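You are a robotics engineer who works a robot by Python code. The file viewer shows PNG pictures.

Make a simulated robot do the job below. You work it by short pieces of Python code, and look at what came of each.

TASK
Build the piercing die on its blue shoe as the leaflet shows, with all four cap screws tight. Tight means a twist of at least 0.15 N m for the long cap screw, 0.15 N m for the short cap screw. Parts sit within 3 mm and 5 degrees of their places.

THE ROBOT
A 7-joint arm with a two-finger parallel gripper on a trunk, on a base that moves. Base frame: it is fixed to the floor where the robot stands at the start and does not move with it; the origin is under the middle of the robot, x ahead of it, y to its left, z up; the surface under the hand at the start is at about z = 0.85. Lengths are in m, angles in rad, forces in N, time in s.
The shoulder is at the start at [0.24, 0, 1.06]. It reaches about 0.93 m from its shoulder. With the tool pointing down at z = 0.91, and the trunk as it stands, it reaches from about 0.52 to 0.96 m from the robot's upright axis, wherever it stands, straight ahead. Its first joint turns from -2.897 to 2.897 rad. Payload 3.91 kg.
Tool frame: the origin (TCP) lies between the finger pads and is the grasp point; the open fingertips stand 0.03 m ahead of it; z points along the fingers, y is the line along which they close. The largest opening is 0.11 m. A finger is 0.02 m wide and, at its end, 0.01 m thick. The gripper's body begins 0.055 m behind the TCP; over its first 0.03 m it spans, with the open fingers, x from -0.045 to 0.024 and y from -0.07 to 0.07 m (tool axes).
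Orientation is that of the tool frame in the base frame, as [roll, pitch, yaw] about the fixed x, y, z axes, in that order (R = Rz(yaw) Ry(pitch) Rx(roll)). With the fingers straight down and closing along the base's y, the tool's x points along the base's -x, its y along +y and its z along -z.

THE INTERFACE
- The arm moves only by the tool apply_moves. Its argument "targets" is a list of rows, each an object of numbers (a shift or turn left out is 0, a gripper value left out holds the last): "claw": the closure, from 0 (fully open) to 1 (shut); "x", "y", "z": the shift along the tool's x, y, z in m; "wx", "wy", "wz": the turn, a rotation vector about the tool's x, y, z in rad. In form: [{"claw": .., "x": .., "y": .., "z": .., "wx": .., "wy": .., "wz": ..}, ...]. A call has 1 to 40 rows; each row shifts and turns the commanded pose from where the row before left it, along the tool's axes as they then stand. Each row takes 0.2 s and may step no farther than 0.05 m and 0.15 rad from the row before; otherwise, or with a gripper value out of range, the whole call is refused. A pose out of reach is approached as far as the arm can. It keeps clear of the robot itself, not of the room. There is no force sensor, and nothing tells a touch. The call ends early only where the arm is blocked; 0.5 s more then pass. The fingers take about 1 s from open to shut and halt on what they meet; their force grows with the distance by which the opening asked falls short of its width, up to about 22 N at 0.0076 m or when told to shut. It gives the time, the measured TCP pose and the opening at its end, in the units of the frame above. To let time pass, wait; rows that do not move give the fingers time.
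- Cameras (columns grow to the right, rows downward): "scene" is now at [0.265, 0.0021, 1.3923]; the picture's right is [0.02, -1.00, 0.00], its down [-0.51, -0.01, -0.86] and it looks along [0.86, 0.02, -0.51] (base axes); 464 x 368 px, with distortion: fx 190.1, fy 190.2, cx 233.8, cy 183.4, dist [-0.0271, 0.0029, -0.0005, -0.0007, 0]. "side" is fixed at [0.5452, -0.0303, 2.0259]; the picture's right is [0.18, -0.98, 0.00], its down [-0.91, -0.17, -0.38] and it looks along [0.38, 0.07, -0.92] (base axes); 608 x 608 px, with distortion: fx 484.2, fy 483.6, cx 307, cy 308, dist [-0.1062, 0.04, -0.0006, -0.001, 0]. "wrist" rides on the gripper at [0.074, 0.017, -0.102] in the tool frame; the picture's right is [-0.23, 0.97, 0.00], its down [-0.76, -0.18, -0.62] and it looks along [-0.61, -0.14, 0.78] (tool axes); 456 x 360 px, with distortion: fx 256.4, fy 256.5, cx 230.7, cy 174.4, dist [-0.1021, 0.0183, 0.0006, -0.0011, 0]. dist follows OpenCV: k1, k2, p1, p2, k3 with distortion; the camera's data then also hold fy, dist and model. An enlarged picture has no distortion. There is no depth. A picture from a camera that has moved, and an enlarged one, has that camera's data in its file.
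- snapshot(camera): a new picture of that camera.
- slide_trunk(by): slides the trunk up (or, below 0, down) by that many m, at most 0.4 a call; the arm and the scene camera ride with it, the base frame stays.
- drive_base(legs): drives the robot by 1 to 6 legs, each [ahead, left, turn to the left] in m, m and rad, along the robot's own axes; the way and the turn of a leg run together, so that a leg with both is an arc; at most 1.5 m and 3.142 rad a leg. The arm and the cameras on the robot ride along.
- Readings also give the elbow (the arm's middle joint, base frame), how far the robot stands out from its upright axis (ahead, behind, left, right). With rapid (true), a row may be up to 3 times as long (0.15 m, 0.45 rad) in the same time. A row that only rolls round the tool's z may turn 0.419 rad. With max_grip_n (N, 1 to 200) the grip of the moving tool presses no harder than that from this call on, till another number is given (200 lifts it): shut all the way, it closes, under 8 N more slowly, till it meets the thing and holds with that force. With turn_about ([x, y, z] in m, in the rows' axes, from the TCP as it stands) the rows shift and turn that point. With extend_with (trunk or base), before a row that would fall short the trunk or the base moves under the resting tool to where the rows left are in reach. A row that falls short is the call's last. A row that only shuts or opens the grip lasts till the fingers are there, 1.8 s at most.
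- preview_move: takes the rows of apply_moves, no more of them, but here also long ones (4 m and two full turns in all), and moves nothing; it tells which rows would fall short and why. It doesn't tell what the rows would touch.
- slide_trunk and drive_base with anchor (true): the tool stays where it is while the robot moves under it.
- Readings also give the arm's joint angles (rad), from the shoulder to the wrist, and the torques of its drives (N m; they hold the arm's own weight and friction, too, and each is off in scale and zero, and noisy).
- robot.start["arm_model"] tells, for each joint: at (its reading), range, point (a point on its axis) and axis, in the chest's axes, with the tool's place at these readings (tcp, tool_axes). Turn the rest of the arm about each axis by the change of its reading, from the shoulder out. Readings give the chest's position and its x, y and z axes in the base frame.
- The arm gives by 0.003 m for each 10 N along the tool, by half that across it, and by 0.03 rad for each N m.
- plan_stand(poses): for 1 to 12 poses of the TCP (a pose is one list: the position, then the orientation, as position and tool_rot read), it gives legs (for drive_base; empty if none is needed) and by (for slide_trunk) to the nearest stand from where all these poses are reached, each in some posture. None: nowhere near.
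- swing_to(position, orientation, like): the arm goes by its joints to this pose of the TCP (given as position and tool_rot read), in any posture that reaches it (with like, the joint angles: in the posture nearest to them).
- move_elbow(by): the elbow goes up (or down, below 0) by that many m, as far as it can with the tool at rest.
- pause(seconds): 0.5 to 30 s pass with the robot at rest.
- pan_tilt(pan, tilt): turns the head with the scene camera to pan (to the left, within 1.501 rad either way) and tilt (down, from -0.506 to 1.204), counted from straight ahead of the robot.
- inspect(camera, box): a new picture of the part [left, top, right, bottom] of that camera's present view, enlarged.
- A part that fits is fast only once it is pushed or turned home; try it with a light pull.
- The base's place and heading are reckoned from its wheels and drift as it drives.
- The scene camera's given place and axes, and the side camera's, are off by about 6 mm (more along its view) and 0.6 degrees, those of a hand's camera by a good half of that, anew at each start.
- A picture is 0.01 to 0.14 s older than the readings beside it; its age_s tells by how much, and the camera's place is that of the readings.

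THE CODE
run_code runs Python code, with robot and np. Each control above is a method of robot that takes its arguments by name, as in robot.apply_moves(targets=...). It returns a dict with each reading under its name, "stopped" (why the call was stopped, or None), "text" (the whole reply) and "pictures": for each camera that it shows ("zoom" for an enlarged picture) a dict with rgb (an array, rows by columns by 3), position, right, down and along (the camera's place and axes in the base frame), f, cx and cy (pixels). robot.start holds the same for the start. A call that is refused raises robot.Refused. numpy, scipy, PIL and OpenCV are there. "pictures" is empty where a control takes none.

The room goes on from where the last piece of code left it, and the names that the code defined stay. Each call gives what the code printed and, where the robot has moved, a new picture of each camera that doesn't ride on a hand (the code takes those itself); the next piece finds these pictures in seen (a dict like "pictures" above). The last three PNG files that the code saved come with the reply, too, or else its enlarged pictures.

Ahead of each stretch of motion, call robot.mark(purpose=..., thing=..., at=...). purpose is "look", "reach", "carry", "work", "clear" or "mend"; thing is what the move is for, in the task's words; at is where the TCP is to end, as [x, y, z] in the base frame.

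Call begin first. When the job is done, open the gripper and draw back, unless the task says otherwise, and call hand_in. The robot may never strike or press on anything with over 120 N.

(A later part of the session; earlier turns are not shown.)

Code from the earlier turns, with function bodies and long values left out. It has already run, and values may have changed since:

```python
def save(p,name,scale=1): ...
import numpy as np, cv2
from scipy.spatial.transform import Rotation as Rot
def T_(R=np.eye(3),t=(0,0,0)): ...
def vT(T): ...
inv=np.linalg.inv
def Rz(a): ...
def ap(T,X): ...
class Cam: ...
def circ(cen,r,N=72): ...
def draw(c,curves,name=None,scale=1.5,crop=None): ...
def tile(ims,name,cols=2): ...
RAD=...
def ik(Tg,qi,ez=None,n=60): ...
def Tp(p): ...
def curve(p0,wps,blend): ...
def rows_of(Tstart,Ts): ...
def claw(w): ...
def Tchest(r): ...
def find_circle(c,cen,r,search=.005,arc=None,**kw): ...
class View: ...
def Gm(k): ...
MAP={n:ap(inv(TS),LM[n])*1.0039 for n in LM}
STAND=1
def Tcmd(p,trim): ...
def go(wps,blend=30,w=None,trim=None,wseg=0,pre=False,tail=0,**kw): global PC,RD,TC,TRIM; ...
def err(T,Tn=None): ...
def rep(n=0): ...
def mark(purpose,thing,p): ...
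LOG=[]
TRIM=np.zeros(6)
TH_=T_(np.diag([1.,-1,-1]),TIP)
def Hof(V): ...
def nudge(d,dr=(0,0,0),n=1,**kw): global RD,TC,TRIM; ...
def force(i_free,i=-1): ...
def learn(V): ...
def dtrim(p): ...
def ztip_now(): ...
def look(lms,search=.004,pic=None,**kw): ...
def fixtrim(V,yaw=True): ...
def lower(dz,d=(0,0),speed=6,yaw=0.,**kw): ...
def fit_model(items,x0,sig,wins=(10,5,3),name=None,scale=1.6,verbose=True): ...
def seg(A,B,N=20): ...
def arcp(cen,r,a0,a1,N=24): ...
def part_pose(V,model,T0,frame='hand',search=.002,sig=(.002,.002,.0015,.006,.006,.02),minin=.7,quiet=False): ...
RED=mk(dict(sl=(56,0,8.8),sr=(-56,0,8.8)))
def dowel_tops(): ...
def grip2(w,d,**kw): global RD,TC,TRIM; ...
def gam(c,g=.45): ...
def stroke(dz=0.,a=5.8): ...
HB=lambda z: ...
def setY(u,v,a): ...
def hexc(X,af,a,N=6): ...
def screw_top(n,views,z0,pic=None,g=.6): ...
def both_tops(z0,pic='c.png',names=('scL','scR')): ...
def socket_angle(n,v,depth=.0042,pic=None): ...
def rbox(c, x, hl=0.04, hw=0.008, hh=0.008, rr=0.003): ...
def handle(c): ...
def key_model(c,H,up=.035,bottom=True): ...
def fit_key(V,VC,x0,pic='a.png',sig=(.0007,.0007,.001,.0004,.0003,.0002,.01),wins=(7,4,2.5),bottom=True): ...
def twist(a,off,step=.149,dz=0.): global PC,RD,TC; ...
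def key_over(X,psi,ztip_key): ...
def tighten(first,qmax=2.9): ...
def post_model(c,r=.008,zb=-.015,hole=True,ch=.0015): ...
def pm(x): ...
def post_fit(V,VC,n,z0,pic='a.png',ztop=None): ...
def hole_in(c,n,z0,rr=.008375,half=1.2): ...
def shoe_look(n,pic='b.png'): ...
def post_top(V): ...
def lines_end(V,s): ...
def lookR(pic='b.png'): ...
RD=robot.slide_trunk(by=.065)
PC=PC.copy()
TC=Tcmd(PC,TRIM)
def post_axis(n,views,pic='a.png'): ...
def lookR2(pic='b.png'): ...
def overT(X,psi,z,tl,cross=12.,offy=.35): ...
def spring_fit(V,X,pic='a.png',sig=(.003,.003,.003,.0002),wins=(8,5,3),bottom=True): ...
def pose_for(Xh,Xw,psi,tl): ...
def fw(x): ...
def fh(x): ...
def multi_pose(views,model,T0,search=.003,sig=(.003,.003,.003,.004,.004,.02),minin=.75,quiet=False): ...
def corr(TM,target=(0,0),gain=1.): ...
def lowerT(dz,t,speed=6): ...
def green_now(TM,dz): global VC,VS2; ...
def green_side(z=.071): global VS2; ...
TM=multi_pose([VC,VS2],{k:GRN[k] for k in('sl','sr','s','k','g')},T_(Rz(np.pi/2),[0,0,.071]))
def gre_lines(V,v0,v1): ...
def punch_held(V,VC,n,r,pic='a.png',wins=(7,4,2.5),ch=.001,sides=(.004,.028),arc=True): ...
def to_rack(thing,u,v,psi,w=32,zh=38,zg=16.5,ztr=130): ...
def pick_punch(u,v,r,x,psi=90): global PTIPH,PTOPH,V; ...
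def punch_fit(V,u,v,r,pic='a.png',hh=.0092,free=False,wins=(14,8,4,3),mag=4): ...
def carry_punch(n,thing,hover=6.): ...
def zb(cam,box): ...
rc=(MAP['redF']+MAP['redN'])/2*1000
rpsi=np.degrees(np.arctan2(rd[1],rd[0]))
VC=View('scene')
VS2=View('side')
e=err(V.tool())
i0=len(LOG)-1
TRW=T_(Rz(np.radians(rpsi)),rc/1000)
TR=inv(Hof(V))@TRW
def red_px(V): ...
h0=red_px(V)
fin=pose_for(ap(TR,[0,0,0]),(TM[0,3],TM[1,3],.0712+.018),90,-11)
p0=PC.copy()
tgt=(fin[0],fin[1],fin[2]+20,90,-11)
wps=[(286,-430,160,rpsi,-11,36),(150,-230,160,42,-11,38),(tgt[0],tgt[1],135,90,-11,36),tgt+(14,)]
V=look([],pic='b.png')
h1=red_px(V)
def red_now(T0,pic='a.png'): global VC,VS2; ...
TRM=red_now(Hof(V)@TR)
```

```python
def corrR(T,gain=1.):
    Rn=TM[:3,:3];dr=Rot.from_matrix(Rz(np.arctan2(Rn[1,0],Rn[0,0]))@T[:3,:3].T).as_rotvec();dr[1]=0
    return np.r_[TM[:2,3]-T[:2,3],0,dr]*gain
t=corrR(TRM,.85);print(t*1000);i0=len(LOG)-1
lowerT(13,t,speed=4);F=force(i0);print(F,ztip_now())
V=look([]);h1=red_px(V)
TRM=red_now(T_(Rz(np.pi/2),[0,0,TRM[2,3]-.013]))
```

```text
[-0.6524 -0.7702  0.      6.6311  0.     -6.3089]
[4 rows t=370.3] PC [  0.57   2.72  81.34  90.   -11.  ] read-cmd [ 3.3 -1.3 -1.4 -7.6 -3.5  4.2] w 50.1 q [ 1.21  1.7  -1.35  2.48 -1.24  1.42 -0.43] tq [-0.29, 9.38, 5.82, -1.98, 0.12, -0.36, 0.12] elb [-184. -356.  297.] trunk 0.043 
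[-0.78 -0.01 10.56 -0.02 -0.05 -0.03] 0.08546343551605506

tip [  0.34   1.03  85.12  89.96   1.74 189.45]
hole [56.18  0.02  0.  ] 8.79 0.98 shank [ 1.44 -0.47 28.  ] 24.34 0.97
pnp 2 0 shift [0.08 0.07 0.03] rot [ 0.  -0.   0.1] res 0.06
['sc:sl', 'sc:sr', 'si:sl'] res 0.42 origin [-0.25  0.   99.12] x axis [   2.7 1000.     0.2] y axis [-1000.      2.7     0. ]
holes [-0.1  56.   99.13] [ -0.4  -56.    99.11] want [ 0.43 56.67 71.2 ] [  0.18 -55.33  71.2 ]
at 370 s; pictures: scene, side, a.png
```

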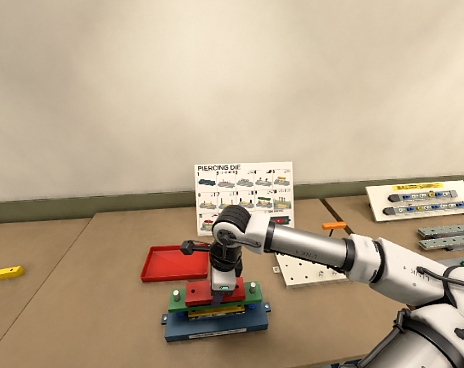

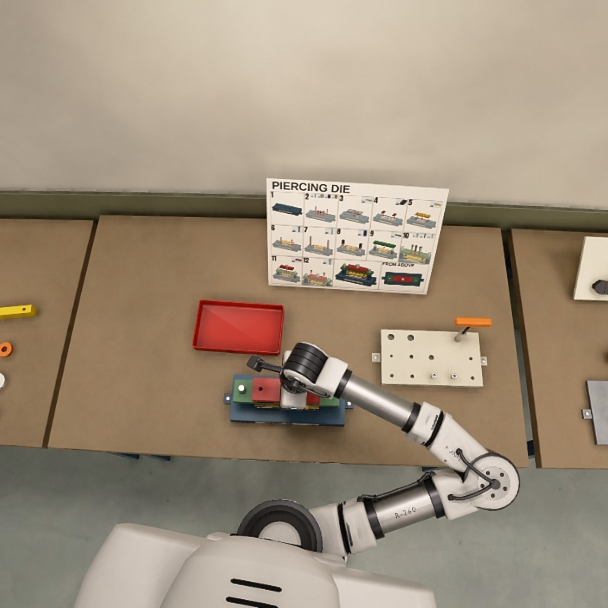

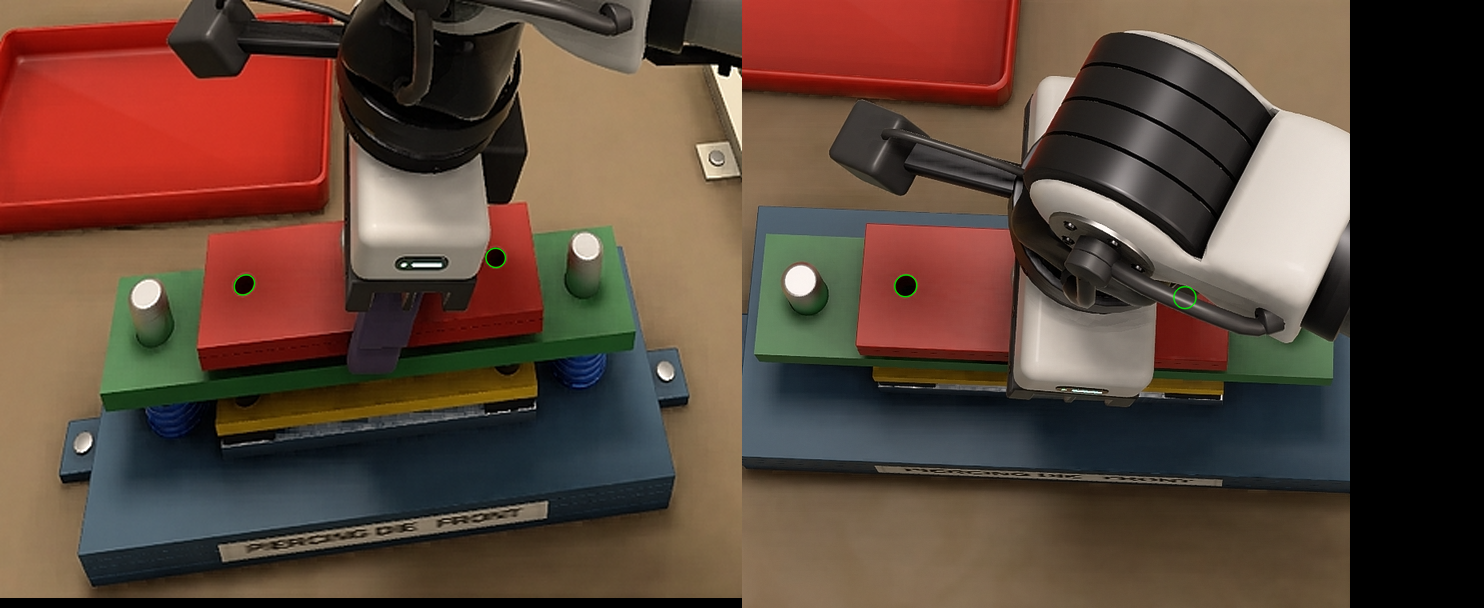

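```python
mark('work','red plate',fin)
nudge([.00055,.00065,.0042],n=2);print(force(i0),ztip_now())
TRM=red_now(T_(Rz(np.pi/2),[0,0,.0995]))
```

```text
[2 rows t=371.6] PC [  0.57   2.72  81.34  90.   -11.  ] read-cmd [ 2.8 -0.7 -4.4 -5.6 -3.5  4.2] w 50.1 q [ 1.21  1.71 -1.35  2.47 -1.24  1.42 -0.43] tq [-0.48, 9.83, 9.1, -2.58, 0.48, -0.64, 0.09] elb [-180. -356.  296.] trunk 0.043 
[ 0.51  0.08 -1.01  0.04  0.01 -0.06] 0.08667488479172278
pnp 2 0 shift [-0.   -0.03 -0.02] rot [-0.  0.  0.] res 0.02
['sc:sl', 'sc:sr', 'si:sl'] res 0.22 origin [  0.35   0.42 100.72] x axis [   2.3 1000.     0.1] y axis [-1000.      2.3     0. ]
holes [  0.48  56.42 100.73] [  0.22 -55.58 100.72] want [ 0.43 56.67 71.2 ] [  0.18 -55.33  71.2 ]
at 372 s; pictures: scene, side, a.png
```

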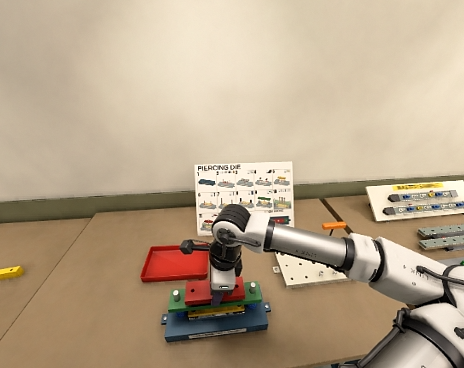

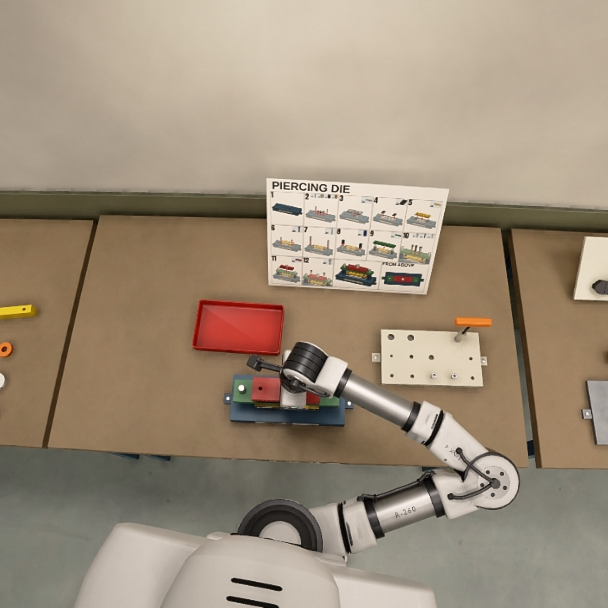

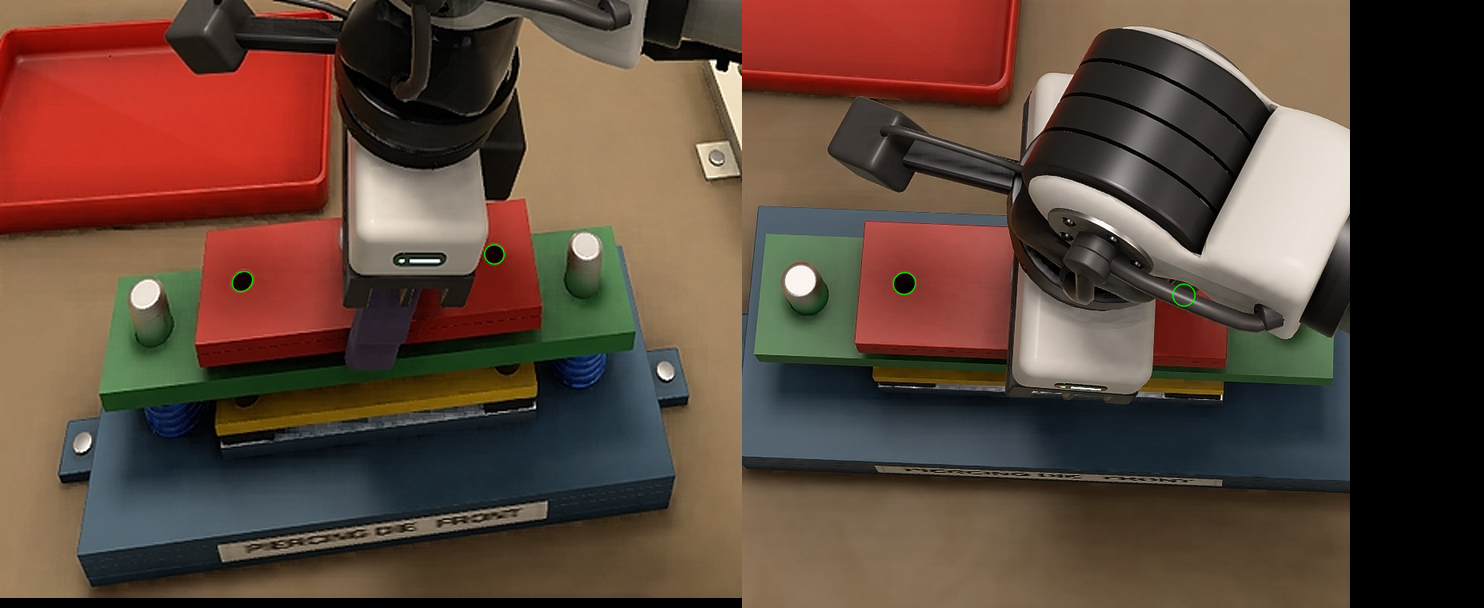

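```python
i0=len(LOG)-1
lower(4.2,d=(0,.0002),speed=2.5);print(force(i0),ztip_now())
TRM=red_now(T_(Rz(np.pi/2),[0,0,.098]))
```

```text
[2 rows t=372.3] PC [  0.57   2.72  77.14  90.   -11.  ] read-cmd [ 3.5 -0.8 -1.3 -5.6 -6.5  2.6] w 50.1 q [ 1.2   1.71 -1.35  2.48 -1.24  1.42 -0.43] tq [-0.32, 9.45, 6.75, -1.38, 0.67, -0.43, 0.12] elb [-182. -357.  298.] trunk 0.043 
[ 1.1  -0.62  7.6  -0.05  0.    0.04] 0.085575334618566
pnp 2 0 shift [ 0.02 -0.04  0.02] rot [ 0.  0. -0.] res 0.02
['sc:sl', 'sc:sr', 'si:sl'] res 0.38 origin [ 1.06  0.78 99.21] x axis [   2.8 1000.    -0.2] y axis [-1000.      2.8    -0. ]
holes [ 1.22 56.78 99.2 ] [  0.9  -55.22  99.22] want [ 0.43 56.67 71.2 ] [  0.18 -55.33  71.2 ]
at 372 s; pictures: scene, side, a.png
```

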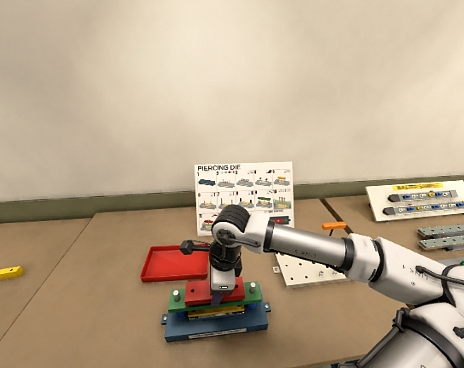

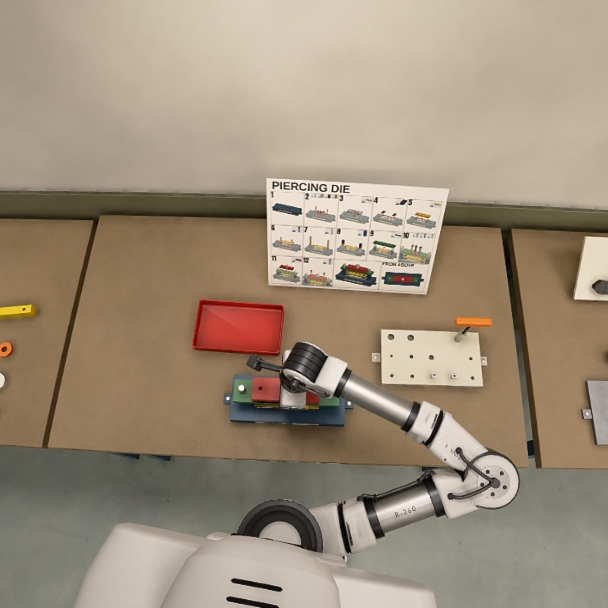

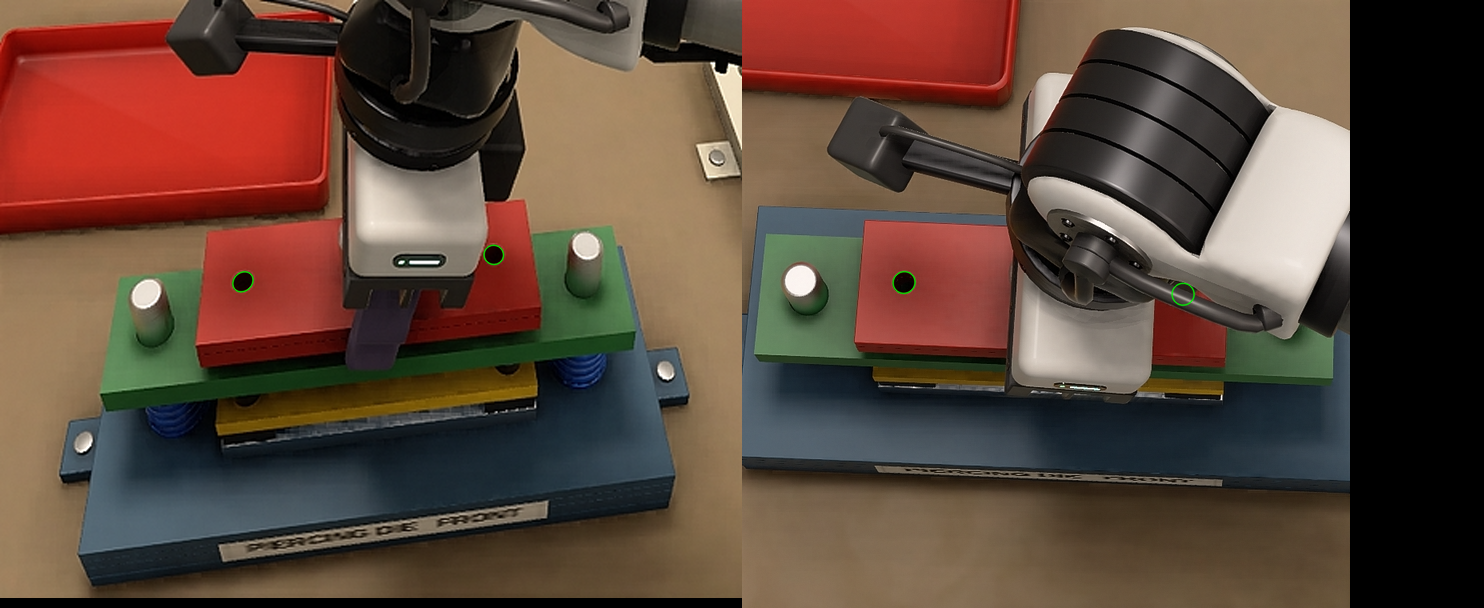

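```python
fin2=pose_for(ap(TR,[0,0,0]),(TM[0,3],TM[1,3],.0712+.018),-90,-11);print(fin2)
p=PC.copy()
tgt=(fin2[0],fin2[1],fin2[2]+17,-90,-11)
wps=[(p[0],p[1],112,90,-11,25),(32,0,116,0,-11),(tgt[0],tgt[1],112,-90,-11),tgt+(12,)]
print(go(wps,blend=[12,14,12],pre=True));P,sg=curve(PC,wps,[12,14,12]);print(np.round(P))
Tc=inv(Gm(STAND))@Tchest(RD);q=np.array(RD['joint angles'])
for p_ in list(P[::3])+[P[-1],np.array(fin2)]:
    q,e,Pp=ik(inv(Tc)@Tp(p_),q,ez=.06);print(np.round(p_),round(e*1000,1),np.round(q,2))
```

```text
(np.float64(0.04098065205900161), np.float64(-1.3792752245072792), np.float64(74.33850591772647), -90, -11)
(77, 'every row is in reach')
[[  1.   3.  90.  90. -11.]
 [  1.   3. 103.  89. -11.]
 [  2.   3. 106.  87. -11.]
 [  2.   3. 108.  85. -11.]
 [  3.   3. 109.  83. -11.]
 [  4.   2. 110.  81. -11.]
 [  4.   2. 110.  79. -11.]
 [  5.   2. 111.  77. -11.]
 [  6.   2. 111.  75. -11.]
 [  7.   2. 112.  73. -11.]
 [  7.   2. 112.  71. -11.]
 [  8.   2. 112.  69. -11.]
 [  9.   2. 113.  66. -11.]
 [  9.   2. 113.  64. -11.]
 [ 10.   2. 113.  62. -11.]
 [ 11.   2. 113.  60. -11.]
 [ 12.   2. 113.  58. -11.]
 [ 13.   2. 114.  55. -11.]
 [ 15.   1. 114.  49. -11.]
 [ 17.   1. 114.  42. -11.]
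 [ 18.   1. 114.  39. -11.]
 [ 19.   1. 114.  37. -11.]
 [ 20.   1. 114.  35. -11.]
 [ 20.   1. 115.  33. -11.]
 [ 21.   1. 115.  30. -11.]
 [ 22.   1. 115.  28. -11.]
 [ 22.   1. 115.  26. -11.]
 [ 23.   1. 115.  24. -11.]
 [ 23.   1. 115.  22. -11.]
 [ 23.   1. 115.  20. -11.]
 [ 24.   1. 115.  17. -11.]
 [ 24.   1. 115.  15. -11.]
 [ 24.   0. 115.  13. -11.]
 [ 25.   0. 115.  11. -11.]
 [ 25.   0. 115.   9. -11.]
 [ 25.   0. 115.   7. -11.]
 [ 25.   0. 115.   4. -11.]
 [ 25.   0. 115.   2. -11.]
 [ 25.   0. 115.   0. -11.]
 [ 25.   0. 115.  -2. -11.]
 [ 25.   0. 115.  -4. -11.]
 [ 25.   0. 115.  -6. -11.]
 [ 25.  -0. 115.  -9. -11.]
 [ 25.  -0. 115. -11. -11.]
 [ 24.  -0. 115. -13. -11.]
 [ 24.  -0. 115. -15. -11.]
 [ 24.  -0. 115. -17. -11.]
 [ 23.  -0. 115. -19. -11.]
 [ 23.  -0. 115. -22. -11.]
 [ 22.  -0. 115. -24. -11.]
 [ 22.  -0. 115. -26. -11.]
 [ 21.  -0. 115. -28. -11.]
 [ 21.  -0. 115. -30. -11.]
 [ 20.  -0. 115. -32. -11.]
 [ 20.  -1. 114. -35. -11.]
 [ 19.  -1. 114. -37. -11.]
 [ 18.  -1. 114. -40. -11.]
 [ 15.  -1. 114. -47. -11.]
 [ 13.  -1. 114. -54. -11.]
 [ 12.  -1. 113. -57. -11.]
 [ 11.  -1. 113. -59. -11.]
 [ 10.  -1. 113. -61. -11.]
 [ 10.  -1. 113. -63. -11.]
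 [  9.  -1. 113. -65. -11.]
 [  8.  -1. 113. -67. -11.]
 [  7.  -1. 112. -69. -11.]
 [  7.  -1. 112. -71. -11.]
 [  6.  -1. 112. -73. -11.]
 [  5.  -1. 111. -75. -11.]
 [  4.  -1. 111. -78. -11.]
 [  4.  -1. 110. -80. -11.]
 [  3.  -1. 109. -82. -11.]
 [  2.  -1. 108. -84. -11.]
 [  2.  -1. 107. -86. -11.]
 [  1.  -1. 105. -88. -11.]
 [  0.  -1. 101. -90. -11.]
 [  0.  -1.  91. -90. -11.]]
[  1.   3.  90.  90. -11.] 0.0 [ 1.2   1.72 -1.35  2.46 -1.23  1.42 -0.43]
[  2.   3. 108.  85. -11.] 0.0 [ 1.19  1.71 -1.29  2.46 -1.2   1.46 -0.34]
[  4.   2. 110.  79. -11.] 0.0 [ 1.2   1.71 -1.27  2.46 -1.21  1.46 -0.22]
[  7.   2. 112.  73. -11.] 0.0 [ 1.2   1.71 -1.27  2.47 -1.23  1.46 -0.11]
[  9.   2. 113.  66. -11.] 0.0 [ 1.19  1.71 -1.26  2.47 -1.24  1.46  0.01]
[ 11.   2. 113.  60. -11.] 0.0 [ 1.19  1.71 -1.25  2.48 -1.26  1.46  0.13]
[ 15.   1. 114.  49. -11.] 0.0 [ 1.18  1.71 -1.25  2.49 -1.3   1.47  0.35]
[ 19.   1. 114.  37. -11.] 0.0 [ 1.16  1.71 -1.24  2.5  -1.33  1.49  0.58]
[ 21.   1. 115.  30. -11.] 0.0 [ 1.15  1.71 -1.24  2.5  -1.35  1.51  0.71]
[ 23.   1. 115.  24. -11.] 0.0 [ 1.13  1.71 -1.24  2.5  -1.37  1.53  0.84]
[ 24.   1. 115.  17. -11.] 0.0 [ 1.12  1.71 -1.24  2.5  -1.38  1.55  0.97]
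[ 25.   0. 115.  11. -11.] 0.0 [ 1.1   1.71 -1.24  2.5  -1.39  1.57  1.1 ]
[ 25.   0. 115.   4. -11.] 0.0 [ 1.08  1.71 -1.24  2.5  -1.4   1.59  1.23]
[ 25.   0. 115.  -2. -11.] 0.0 [ 1.06  1.71 -1.24  2.5  -1.41  1.62  1.35]
[ 25.  -0. 115.  -9. -11.] 0.0 [ 1.05  1.71 -1.24  2.5  -1.41  1.64  1.48]
[ 24.  -0. 115. -15. -11.] 0.0 [ 1.03  1.71 -1.24  2.5  -1.42  1.67  1.61]
[ 23.  -0. 115. -22. -11.] 0.0 [ 1.01  1.71 -1.24  2.49 -1.42  1.69  1.74]
[ 21.  -0. 115. -28. -11.] 0.0 [ 0.99  1.71 -1.24  2.49 -1.41  1.71  1.86]
[ 20.  -1. 114. -35. -11.] 0.0 [ 0.98  1.71 -1.25  2.49 -1.41  1.74  1.99]
[ 15.  -1. 114. -47. -11.] 0.0 [ 0.95  1.71 -1.25  2.48 -1.39  1.77  2.22]
[ 11.  -1. 113. -59. -11.] 0.0 [ 0.92  1.71 -1.26  2.47 -1.36  1.8   2.44]
[  9.  -1. 113. -65. -11.] 0.0 [ 0.91  1.71 -1.26  2.46 -1.35  1.81  2.56]
[  7.  -1. 112. -71. -11.] 0.0 [ 0.91  1.71 -1.27  2.46 -1.34  1.82  2.67]
[  4.  -1. 111. -78. -11.] 0.0 [ 0.9   1.71 -1.28  2.45 -1.32  1.83  2.78]
[  2.  -1. 108. -84. -11.] 0.0 [ 0.9   1.71 -1.29  2.44 -1.31  1.83  2.88]
[  0.  -1. 101. -90. -11.] 0.0 [ 0.9   1.71 -1.31  2.44 -1.31  1.81  2.99]
[  0.  -1.  91. -90. -11.] 0.0 [ 0.9   1.72 -1.35  2.45 -1.34  1.79  2.99]
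[  0.  -1.  74. -90. -11.] 0.0 [ 0.9   1.72 -1.41  2.46 -1.38  1.75  2.99]
at 372 s; pictures: scene, side
```

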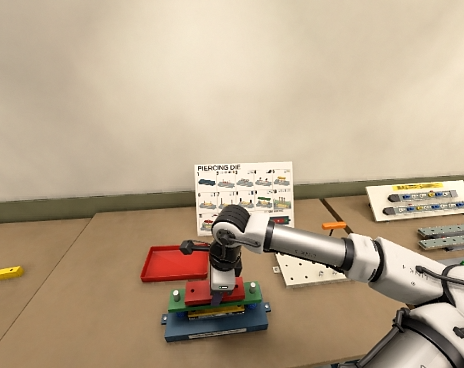

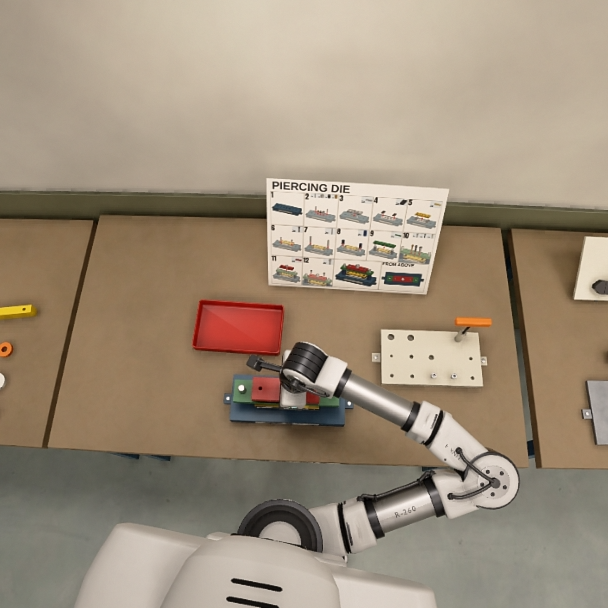

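```python
def go_pts(P,trim=None,pre=False,w=None,wi=0):
    global PC,TC,TRIM,RD
    t1=TRIM if trim is None else np.array(trim,float);n=len(P)
    Ts=[Tcmd(p,TRIM+(t1-TRIM)*min(1,(i+1)/max(1,n-3))) for i,p in enumerate(P)];rows=rows_of(TC,Ts)
    if w is not None: rows[wi]['claw']=claw(w)
    if pre: return n,robot.preview_move(targets=rows)['text']
    RD=robot.apply_moves(targets=rows);PC=np.array(P[-1],float);TC=Ts[-1];TRIM=t1
    if RD['stopped']: print(RD['text'])
    rep(n)
p=PC.copy();wts=np.r_[.25,.6,np.ones(20),.6,.25];s=np.cumsum(wts)/wts.sum()
P=[np.r_[p[:2],p[2]+7,90,-11],np.r_[p[:2],p[2]+19,90,-11]]
for i,k in enumerate(s):
    z=min(p[2]+28+4*i,112,tgt[2]+10+6*(len(s)-1-i))
    P.append(np.r_[p[0]+(tgt[0]-p[0])*k+28*np.sin(np.pi*k),p[1]+(tgt[1]-p[1])*k,z,90-180*k,-11])
P+=[np.r_[tgt[:2],tgt[2]+3,-90,-11],np.array(tgt)]
print(np.round(P));print(go_pts(P+[np.array(fin2),np.array(fin2)-[0,0,0,1.,0]],pre=True),TRIM*1000)
```

```text
[[  1.   3.  84.  90. -11.]
 [  1.   3.  96.  90. -11.]
 [  2.   3. 105.  88. -11.]
 [  4.   3. 109.  83. -11.]
 [  8.   2. 112.  75. -11.]
 [ 12.   2. 112.  66. -11.]
 [ 15.   2. 112.  58. -11.]
 [ 19.   2. 112.  50. -11.]
 [ 21.   2. 112.  41. -11.]
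 [ 24.   1. 112.  33. -11.]
 [ 26.   1. 112.  25. -11.]
 [ 27.   1. 112.  17. -11.]
 [ 28.   1. 112.   8. -11.]
 [ 28.   1. 112.   0. -11.]
 [ 28.   0. 112.  -8. -11.]
 [ 27.   0. 112. -17. -11.]
 [ 26.   0. 112. -25. -11.]
 [ 24.  -0. 112. -33. -11.]
 [ 21.  -0. 112. -41. -11.]
 [ 18.  -0. 112. -50. -11.]
 [ 15.  -1. 112. -58. -11.]
 [ 11.  -1. 112. -66. -11.]
 [  7.  -1. 112. -75. -11.]
 [  3.  -1. 112. -83. -11.]
 [  1.  -1. 107. -88. -11.]
 [  0.  -1. 101. -90. -11.]
 [  0.  -1.  94. -90. -11.]
 [  0.  -1.  91. -90. -11.]]
(30, 'every row is in reach') [-3.3196 -0.0944  9.7702  6.6311  0.     -5.5226]
at 372 s; pictures: scene, side
```

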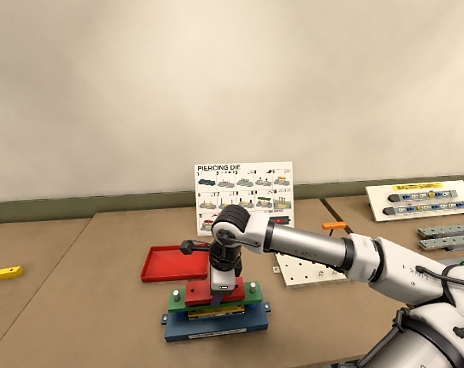

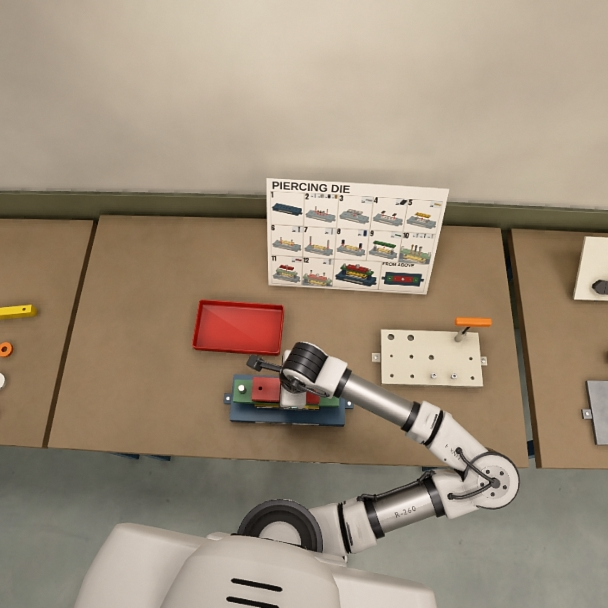

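```python
mark('mend','red plate',fin2)
tr=TRIM.copy();tr[2]=.0052;tr[3]=0
go_pts(P,trim=tr)
V=look([],pic='b.png');h1=red_px(V)
TRM=red_now(Hof(V)@TR@T_(Rz(np.pi)))
```

```text
[28 rows t=378.4] PC [  0.04  -1.38  91.34 -90.   -11.  ] read-cmd [ 2.6  0.  -2.2 -1.   2.5  6. ] w 50.1 q [ 0.95  1.91 -1.4   2.45 -1.26  1.6   2.93] tq [0.38, 9.78, 8.12, -2.81, -0.19, 0.73, 0.14] elb [-105. -302.  368.] trunk 0.043 

tip [   0.72   -1.23   94.41  -89.99   -0.06 -190.27]
hole [56.25 -0.09  0.  ] 8.83 0.87 shank [ 1.41 -0.47 28.  ] 24.34 0.96
pnp 6 0 shift [ 0.2   0.08 -0.4 ] rot [-0.1  0.2 -0.4] res 0.25
['sc:sr'] res 0.01 origin [ -0.27   0.3  108.6 ] x axis [   2.8 1000.     0.5] y axis [-1000.      2.8    -3.2]
holes [ -0.12  56.3  108.62] [ -0.43 -55.7  108.57] want [ 0.43 56.67 71.2 ] [  0.18 -55.33  71.2 ]
at 378 s; pictures: scene, side, b.png, a.png
```

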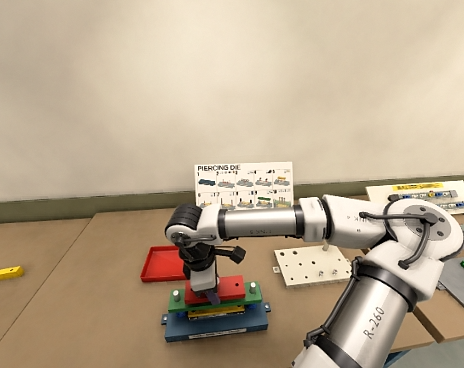

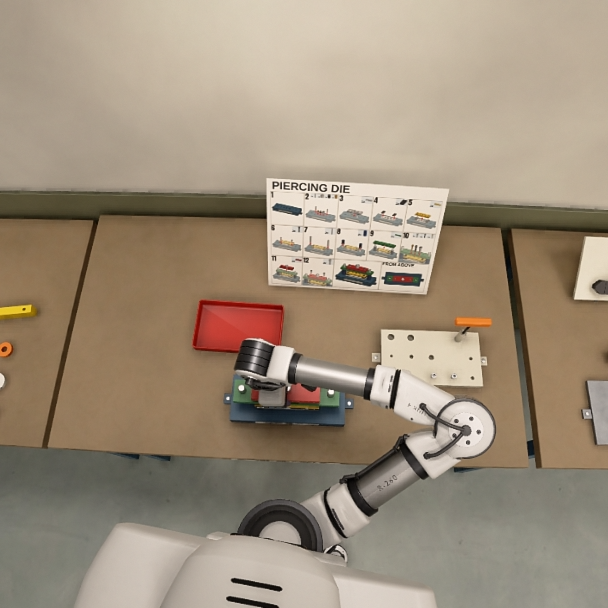

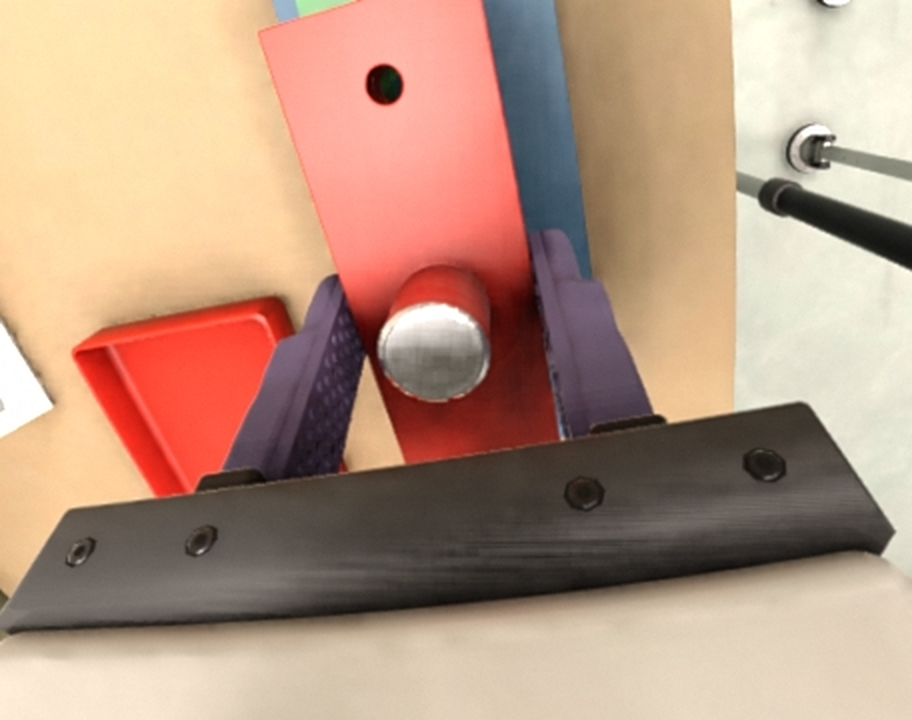

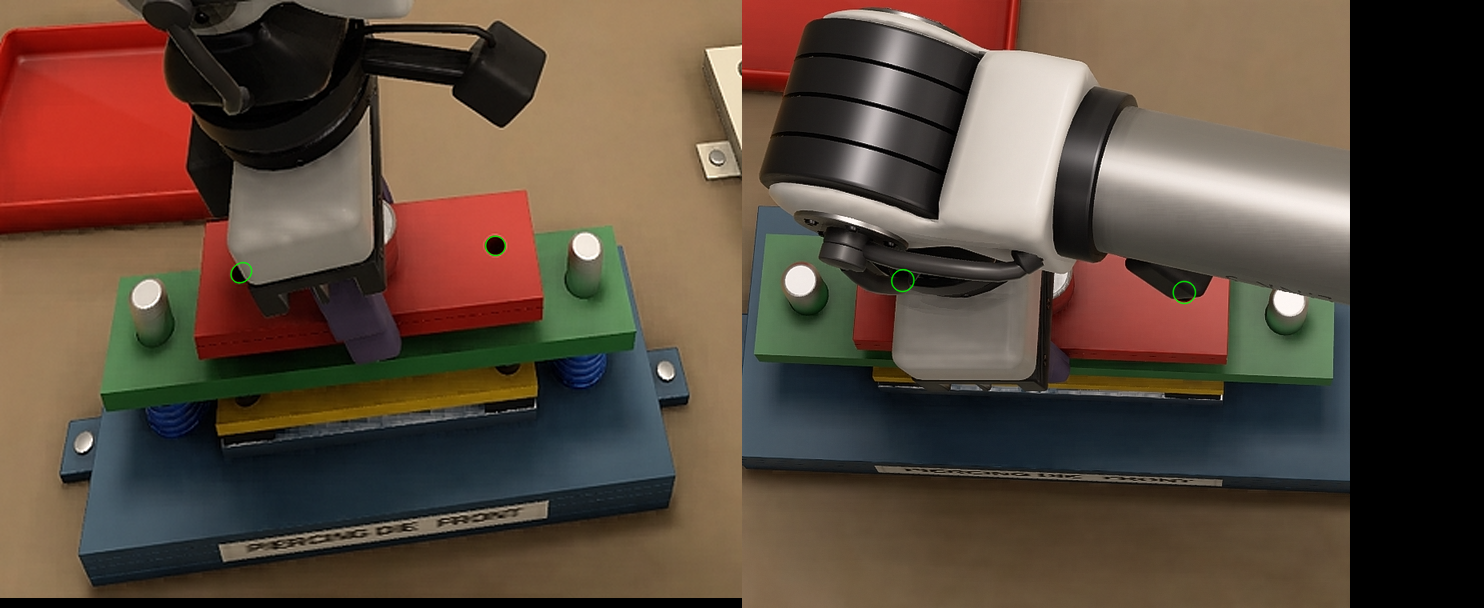

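```python
RL=[.075]
def red_edges(T0,pic='a.png',freeL=False,wins=(5,3,2)):
    global VC,VS2
    VC=View('scene');VS2=View('side');VC.see(['k1','k2','k3','k4','rp1','rp2'],.002,minin=.9,quiet=True)
    for n in ('ptL','ptR'): 
        if n in MAP: VC.see([n],.002,minin=.85,quiet=True)
    VC.pnp()
    ch=gam(VC.zoom([0,0,.09],5),.7);cs=gam(VS2.zoom([-.005,0,.09],6),.7)
    Tx=lambda x:T_(Rot.from_rotvec([x[3],0,x[4]]).as_matrix()@T0[:3,:3],T0[:3,3]+x[:3])
    S=lambda x,a,b,N=20:ap(Tx(x),seg(a,b,N))
    def fh(x):
        L=x[5];return [S(x,[-.025,-.025,0],[-L+.003,-.025,0]),S(x,[-L,-.022,0],[-L,.022,0]),S(x,[L,-.015,0],[L,.022,0]),S(x,[.03,.025,-.018],[L-.003,.025,-.018]),S(x,[-.025,.025,-.018],[-L+.003,.025,-.018]),S(x,[-.025,.025,0],[-L+.003,.025,0]),S(x,[.03,.025,0],[L-.003,.025,0]),ap(Tx(x),arcp([-.056,0,0],.0044,0,6.2))]
    def fs(x):
        L=x[5];return [S(x,[L,.003,0],[L,.023,0]),S(x,[-L,.006,0],[-L,.023,0]),S(x,[-.02,.025,0],[-L+.003,.025,0],30),S(x,[L-.014,.025,0],[L-.002,.025,0],12),S(x,[-.02,.025,-.018],[-L+.003,.025,-.018],20)]
    x=fit_model([(ch,fh),(cs,fs)],[0,0,0,0,0,RL[0]],[.002,.002,.002,.004,.01,.002 if freeL else 1e-5],wins=wins,name=pic,scale=1.5)
    if freeL: RL[0]=x[5]
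    T=Tx(x);print('origin',np.round(T[:3,3]*1000,2),'x axis',np.round(T[:3,0]*1000,1),'holes',np.round(ap(T,[.056,0,0])*1000,2),np.round(ap(T,[-.056,0,0])*1000,2));return T
VC=View('scene');VC.see(['k1','k2','k3','k4','rp1','rp2'],.002,minin=.9,quiet=True);VC.pnp();VS2=View('side')
for n,s in (('ptL',1),('ptR',-1)):
    X=np.array([0,.098*s,.099])
    for v in (VS2,VC):
        f=find_circle(v.zoom(X,6),X,.0062,.002);print(n,v.kind,np.round(f['c']*1000,2),round(f['r']*2000,2),f['inl'])
RL[0]=.074
TRM=red_edges(T_(Rz(np.pi/2-.0028),TRM[:3,3]),freeL=True,wins=(8,4,2.5))
```

```text
pnp 6 0 shift [ 0.19  0.08 -0.4 ] rot [-0.1  0.2 -0.4] res 0.24
ptL side [ 0.3 98.4 99. ] 12.3 0.9916666666666667
ptL scene [ 0.35 98.08 99.  ] 12.42 1.0
ptR side [ -0.07 -97.7   99.  ] 12.33 0.725
ptR scene [  0.1  -98.04  99.  ] 12.52 1.0
pnp 6 0 shift [ 0.19  0.08 -0.4 ] rot [-0.1  0.2 -0.4] res 0.24
fit [ 1.09  0.16 -2.23 -8.16 -1.83 74.08] inl 1.0
origin [  0.82   0.46 106.37] x axis [   4.6 1000.    -8.2] holes [  1.08  56.46 105.91] [  0.56 -55.54 106.82]
at 378 s; pictures: a.png
```

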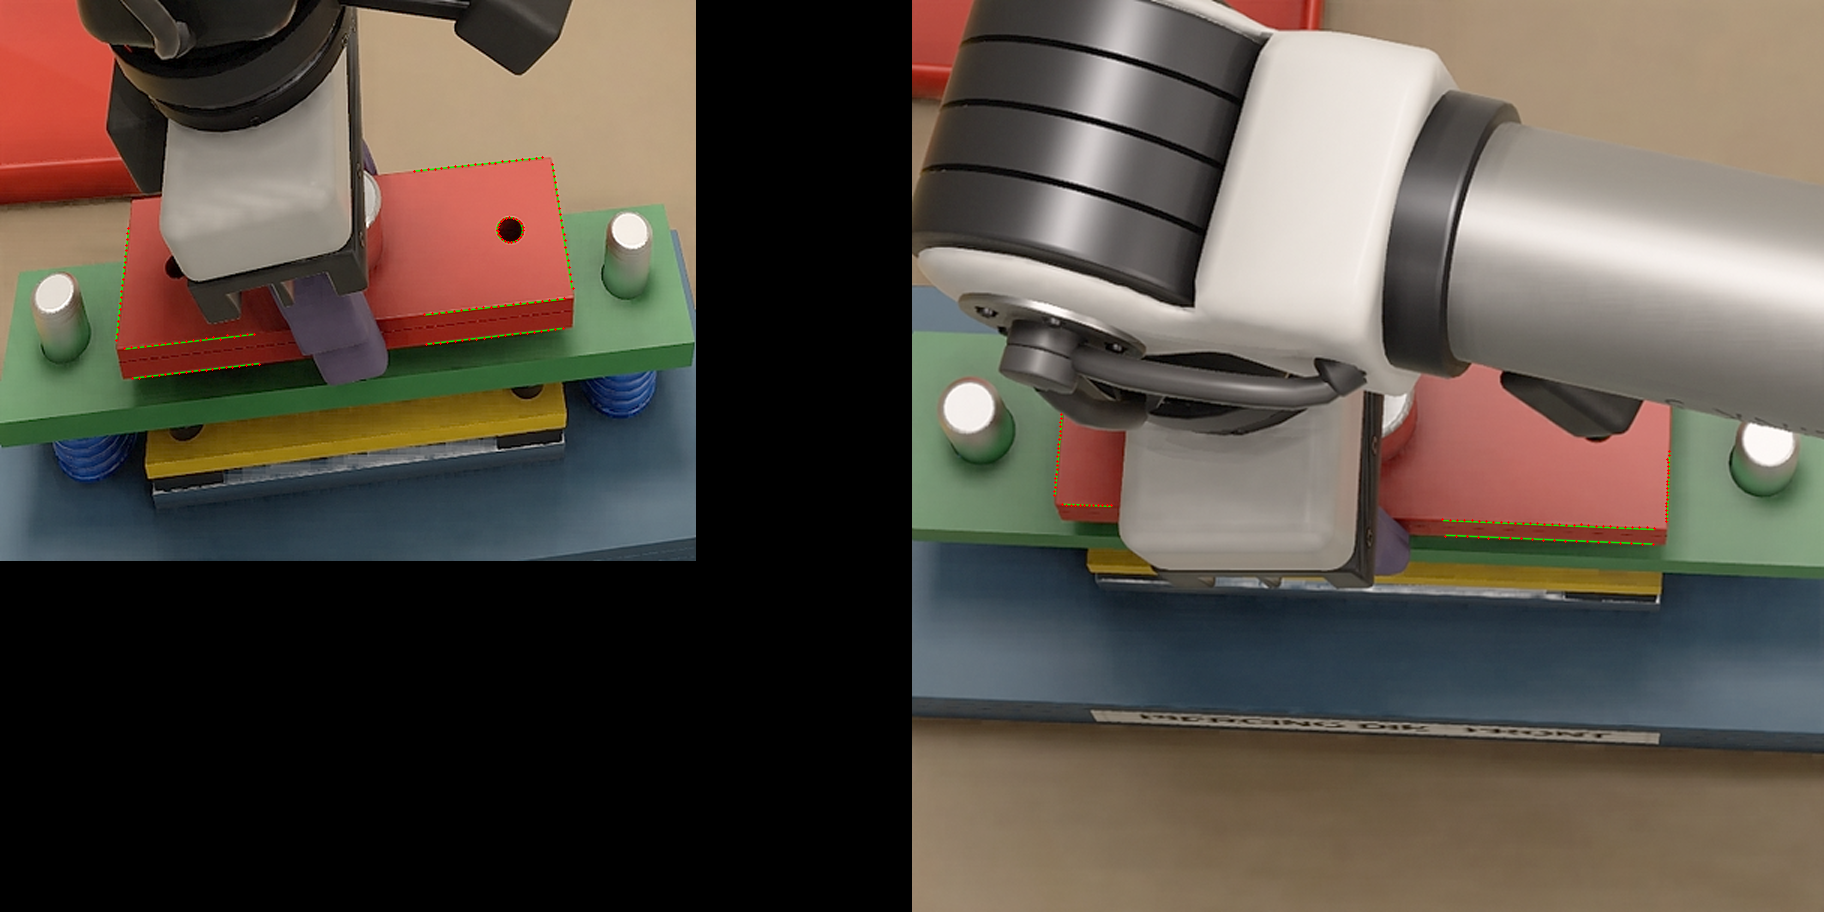

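```python
MAP['ptL']=np.array([.0003,.0984,.099]);RAD['ptL']=.0062;MAP['ptR']=np.array([-.00003,-.0977,.099]);RAD['ptR']=.0062
i0=len(LOG)-1
mark('carry','red plate',fin2)
lowerT(11,np.array([-.0004,.0002,0,.005,0,.002]),speed=3.5);print(force(i0),ztip_now())
TRM=red_edges(T_(Rz(np.pi/2-.0028),[.0003,.0006,ztip_now()+.0142]),wins=(8,4,2.5))
```

```text
[4 rows t=379.5] PC [  0.04  -1.38  80.34 -90.   -11.  ] read-cmd [ 3.6 -1.3 -3.5 -6.   4.5  5.6] w 50.1 q [ 0.94  1.9  -1.44  2.46 -1.29  1.59  2.94] tq [0.16, 9.72, 8.44, -2.91, 0.01, 0.74, 0.01] elb [-104. -301.  364.] trunk 0.043 
[ 0.26 -0.32 -1.72 -0.03 -0.12 -0.1 ] 0.08207500529136966
pnp 8 0 shift [-0.13  0.42 -0.43] rot [ 0.4  0.5 -0.7] res 0.28
fit [ 0.2  -0.07 -1.58 -8.64 -0.96 74.08] inl 0.98
origin [ 0.5   0.53 94.69] x axis [   3.8 1000.    -8.6] holes [ 0.71 56.53 94.21] [  0.29 -55.47  95.17]
at 380 s; pictures: scene, side, a.png
```

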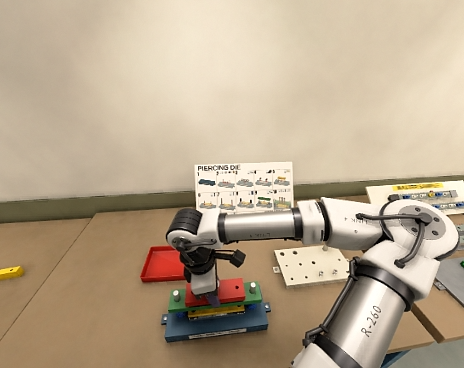

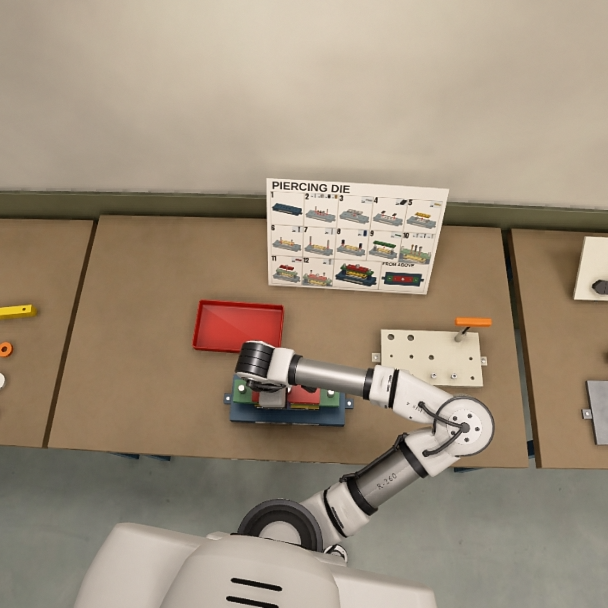

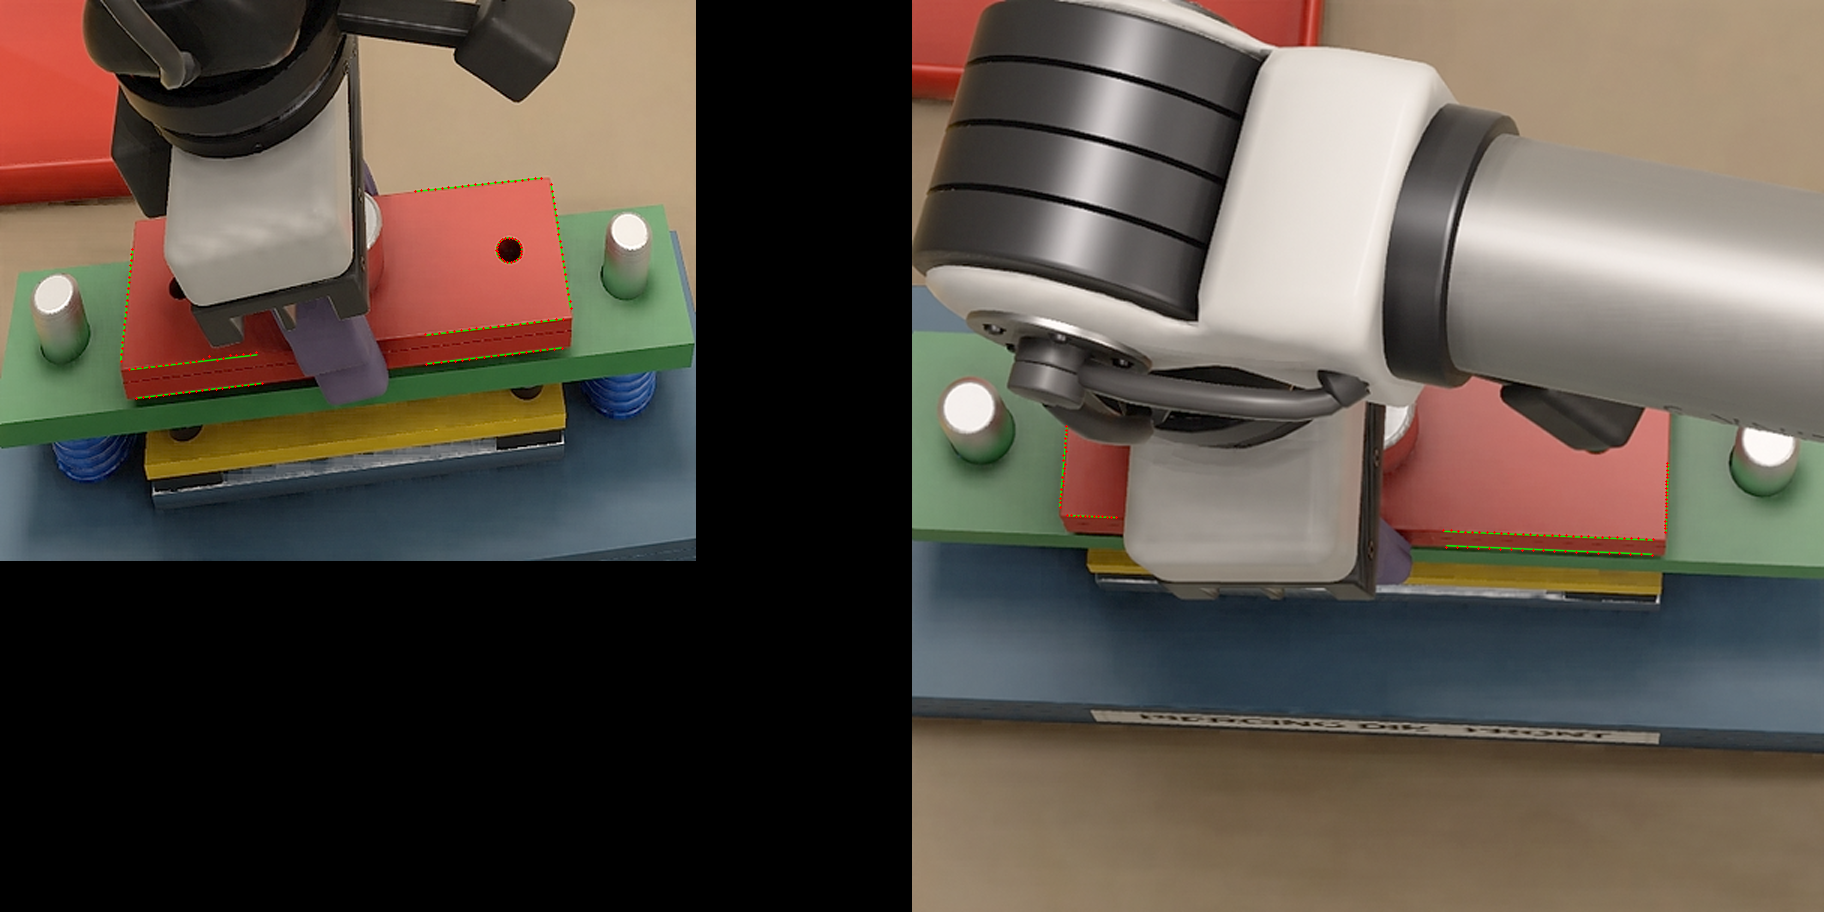

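```python
lowerT(8.5,np.array([-.00015,.0001,0,.004,0,.0005]),speed=3);print(force(i0),ztip_now())
TRM=red_edges(T_(Rz(np.pi/2-.0028),[.0003,.0006,.0892]),wins=(6,4,2.5));print(MAP['GsL']*1000,MAP['GsR']*1000)
V=look([]);H=Hof(V)@TR;save(gam(V.zoom(ap(H,[.056,0,0]),6),.5).p,'b.png',1.5) if False else draw(gam(V.zoom(ap(H,[.056,0,0]),6),.5),[],'b.png',1.5);
```

```text
[3 rows t=380.5] PC [  0.04  -1.38  71.84 -90.   -11.  ] read-cmd [ 2.7  1.2 -1.4 -2.  -0.6  3.1] w 50.1 q [ 0.94  1.9  -1.45  2.47 -1.31  1.57  2.95] tq [0.22, 9.72, 7.11, -1.52, 0.49, 0.47, 0.09] elb [-105. -303.  361.] trunk 0.043 
[ 2.69 -0.86  2.9  -0.01  0.01 -0.05] 0.07562960964695123
pnp 8 0 shift [-0.33  0.39 -0.4 ] rot [ 0.7  0.6 -0.5] res 0.4
fit [-0.57  0.7  -1.36 -7.87 -0.77 74.08] inl 0.98
origin [-0.27  1.3  87.84] x axis [   3.6 1000.    -7.9] holes [-0.07 57.3  87.4 ] [ -0.47 -54.69  88.28]
[ 0.4305 56.6686 71.2036] [  0.1796 -55.3311  71.2005]

tip [   0.7    -0.81   75.63  -90.14    2.6  -182.91]
at 381 s; pictures: scene, side, a.png, b.png
```

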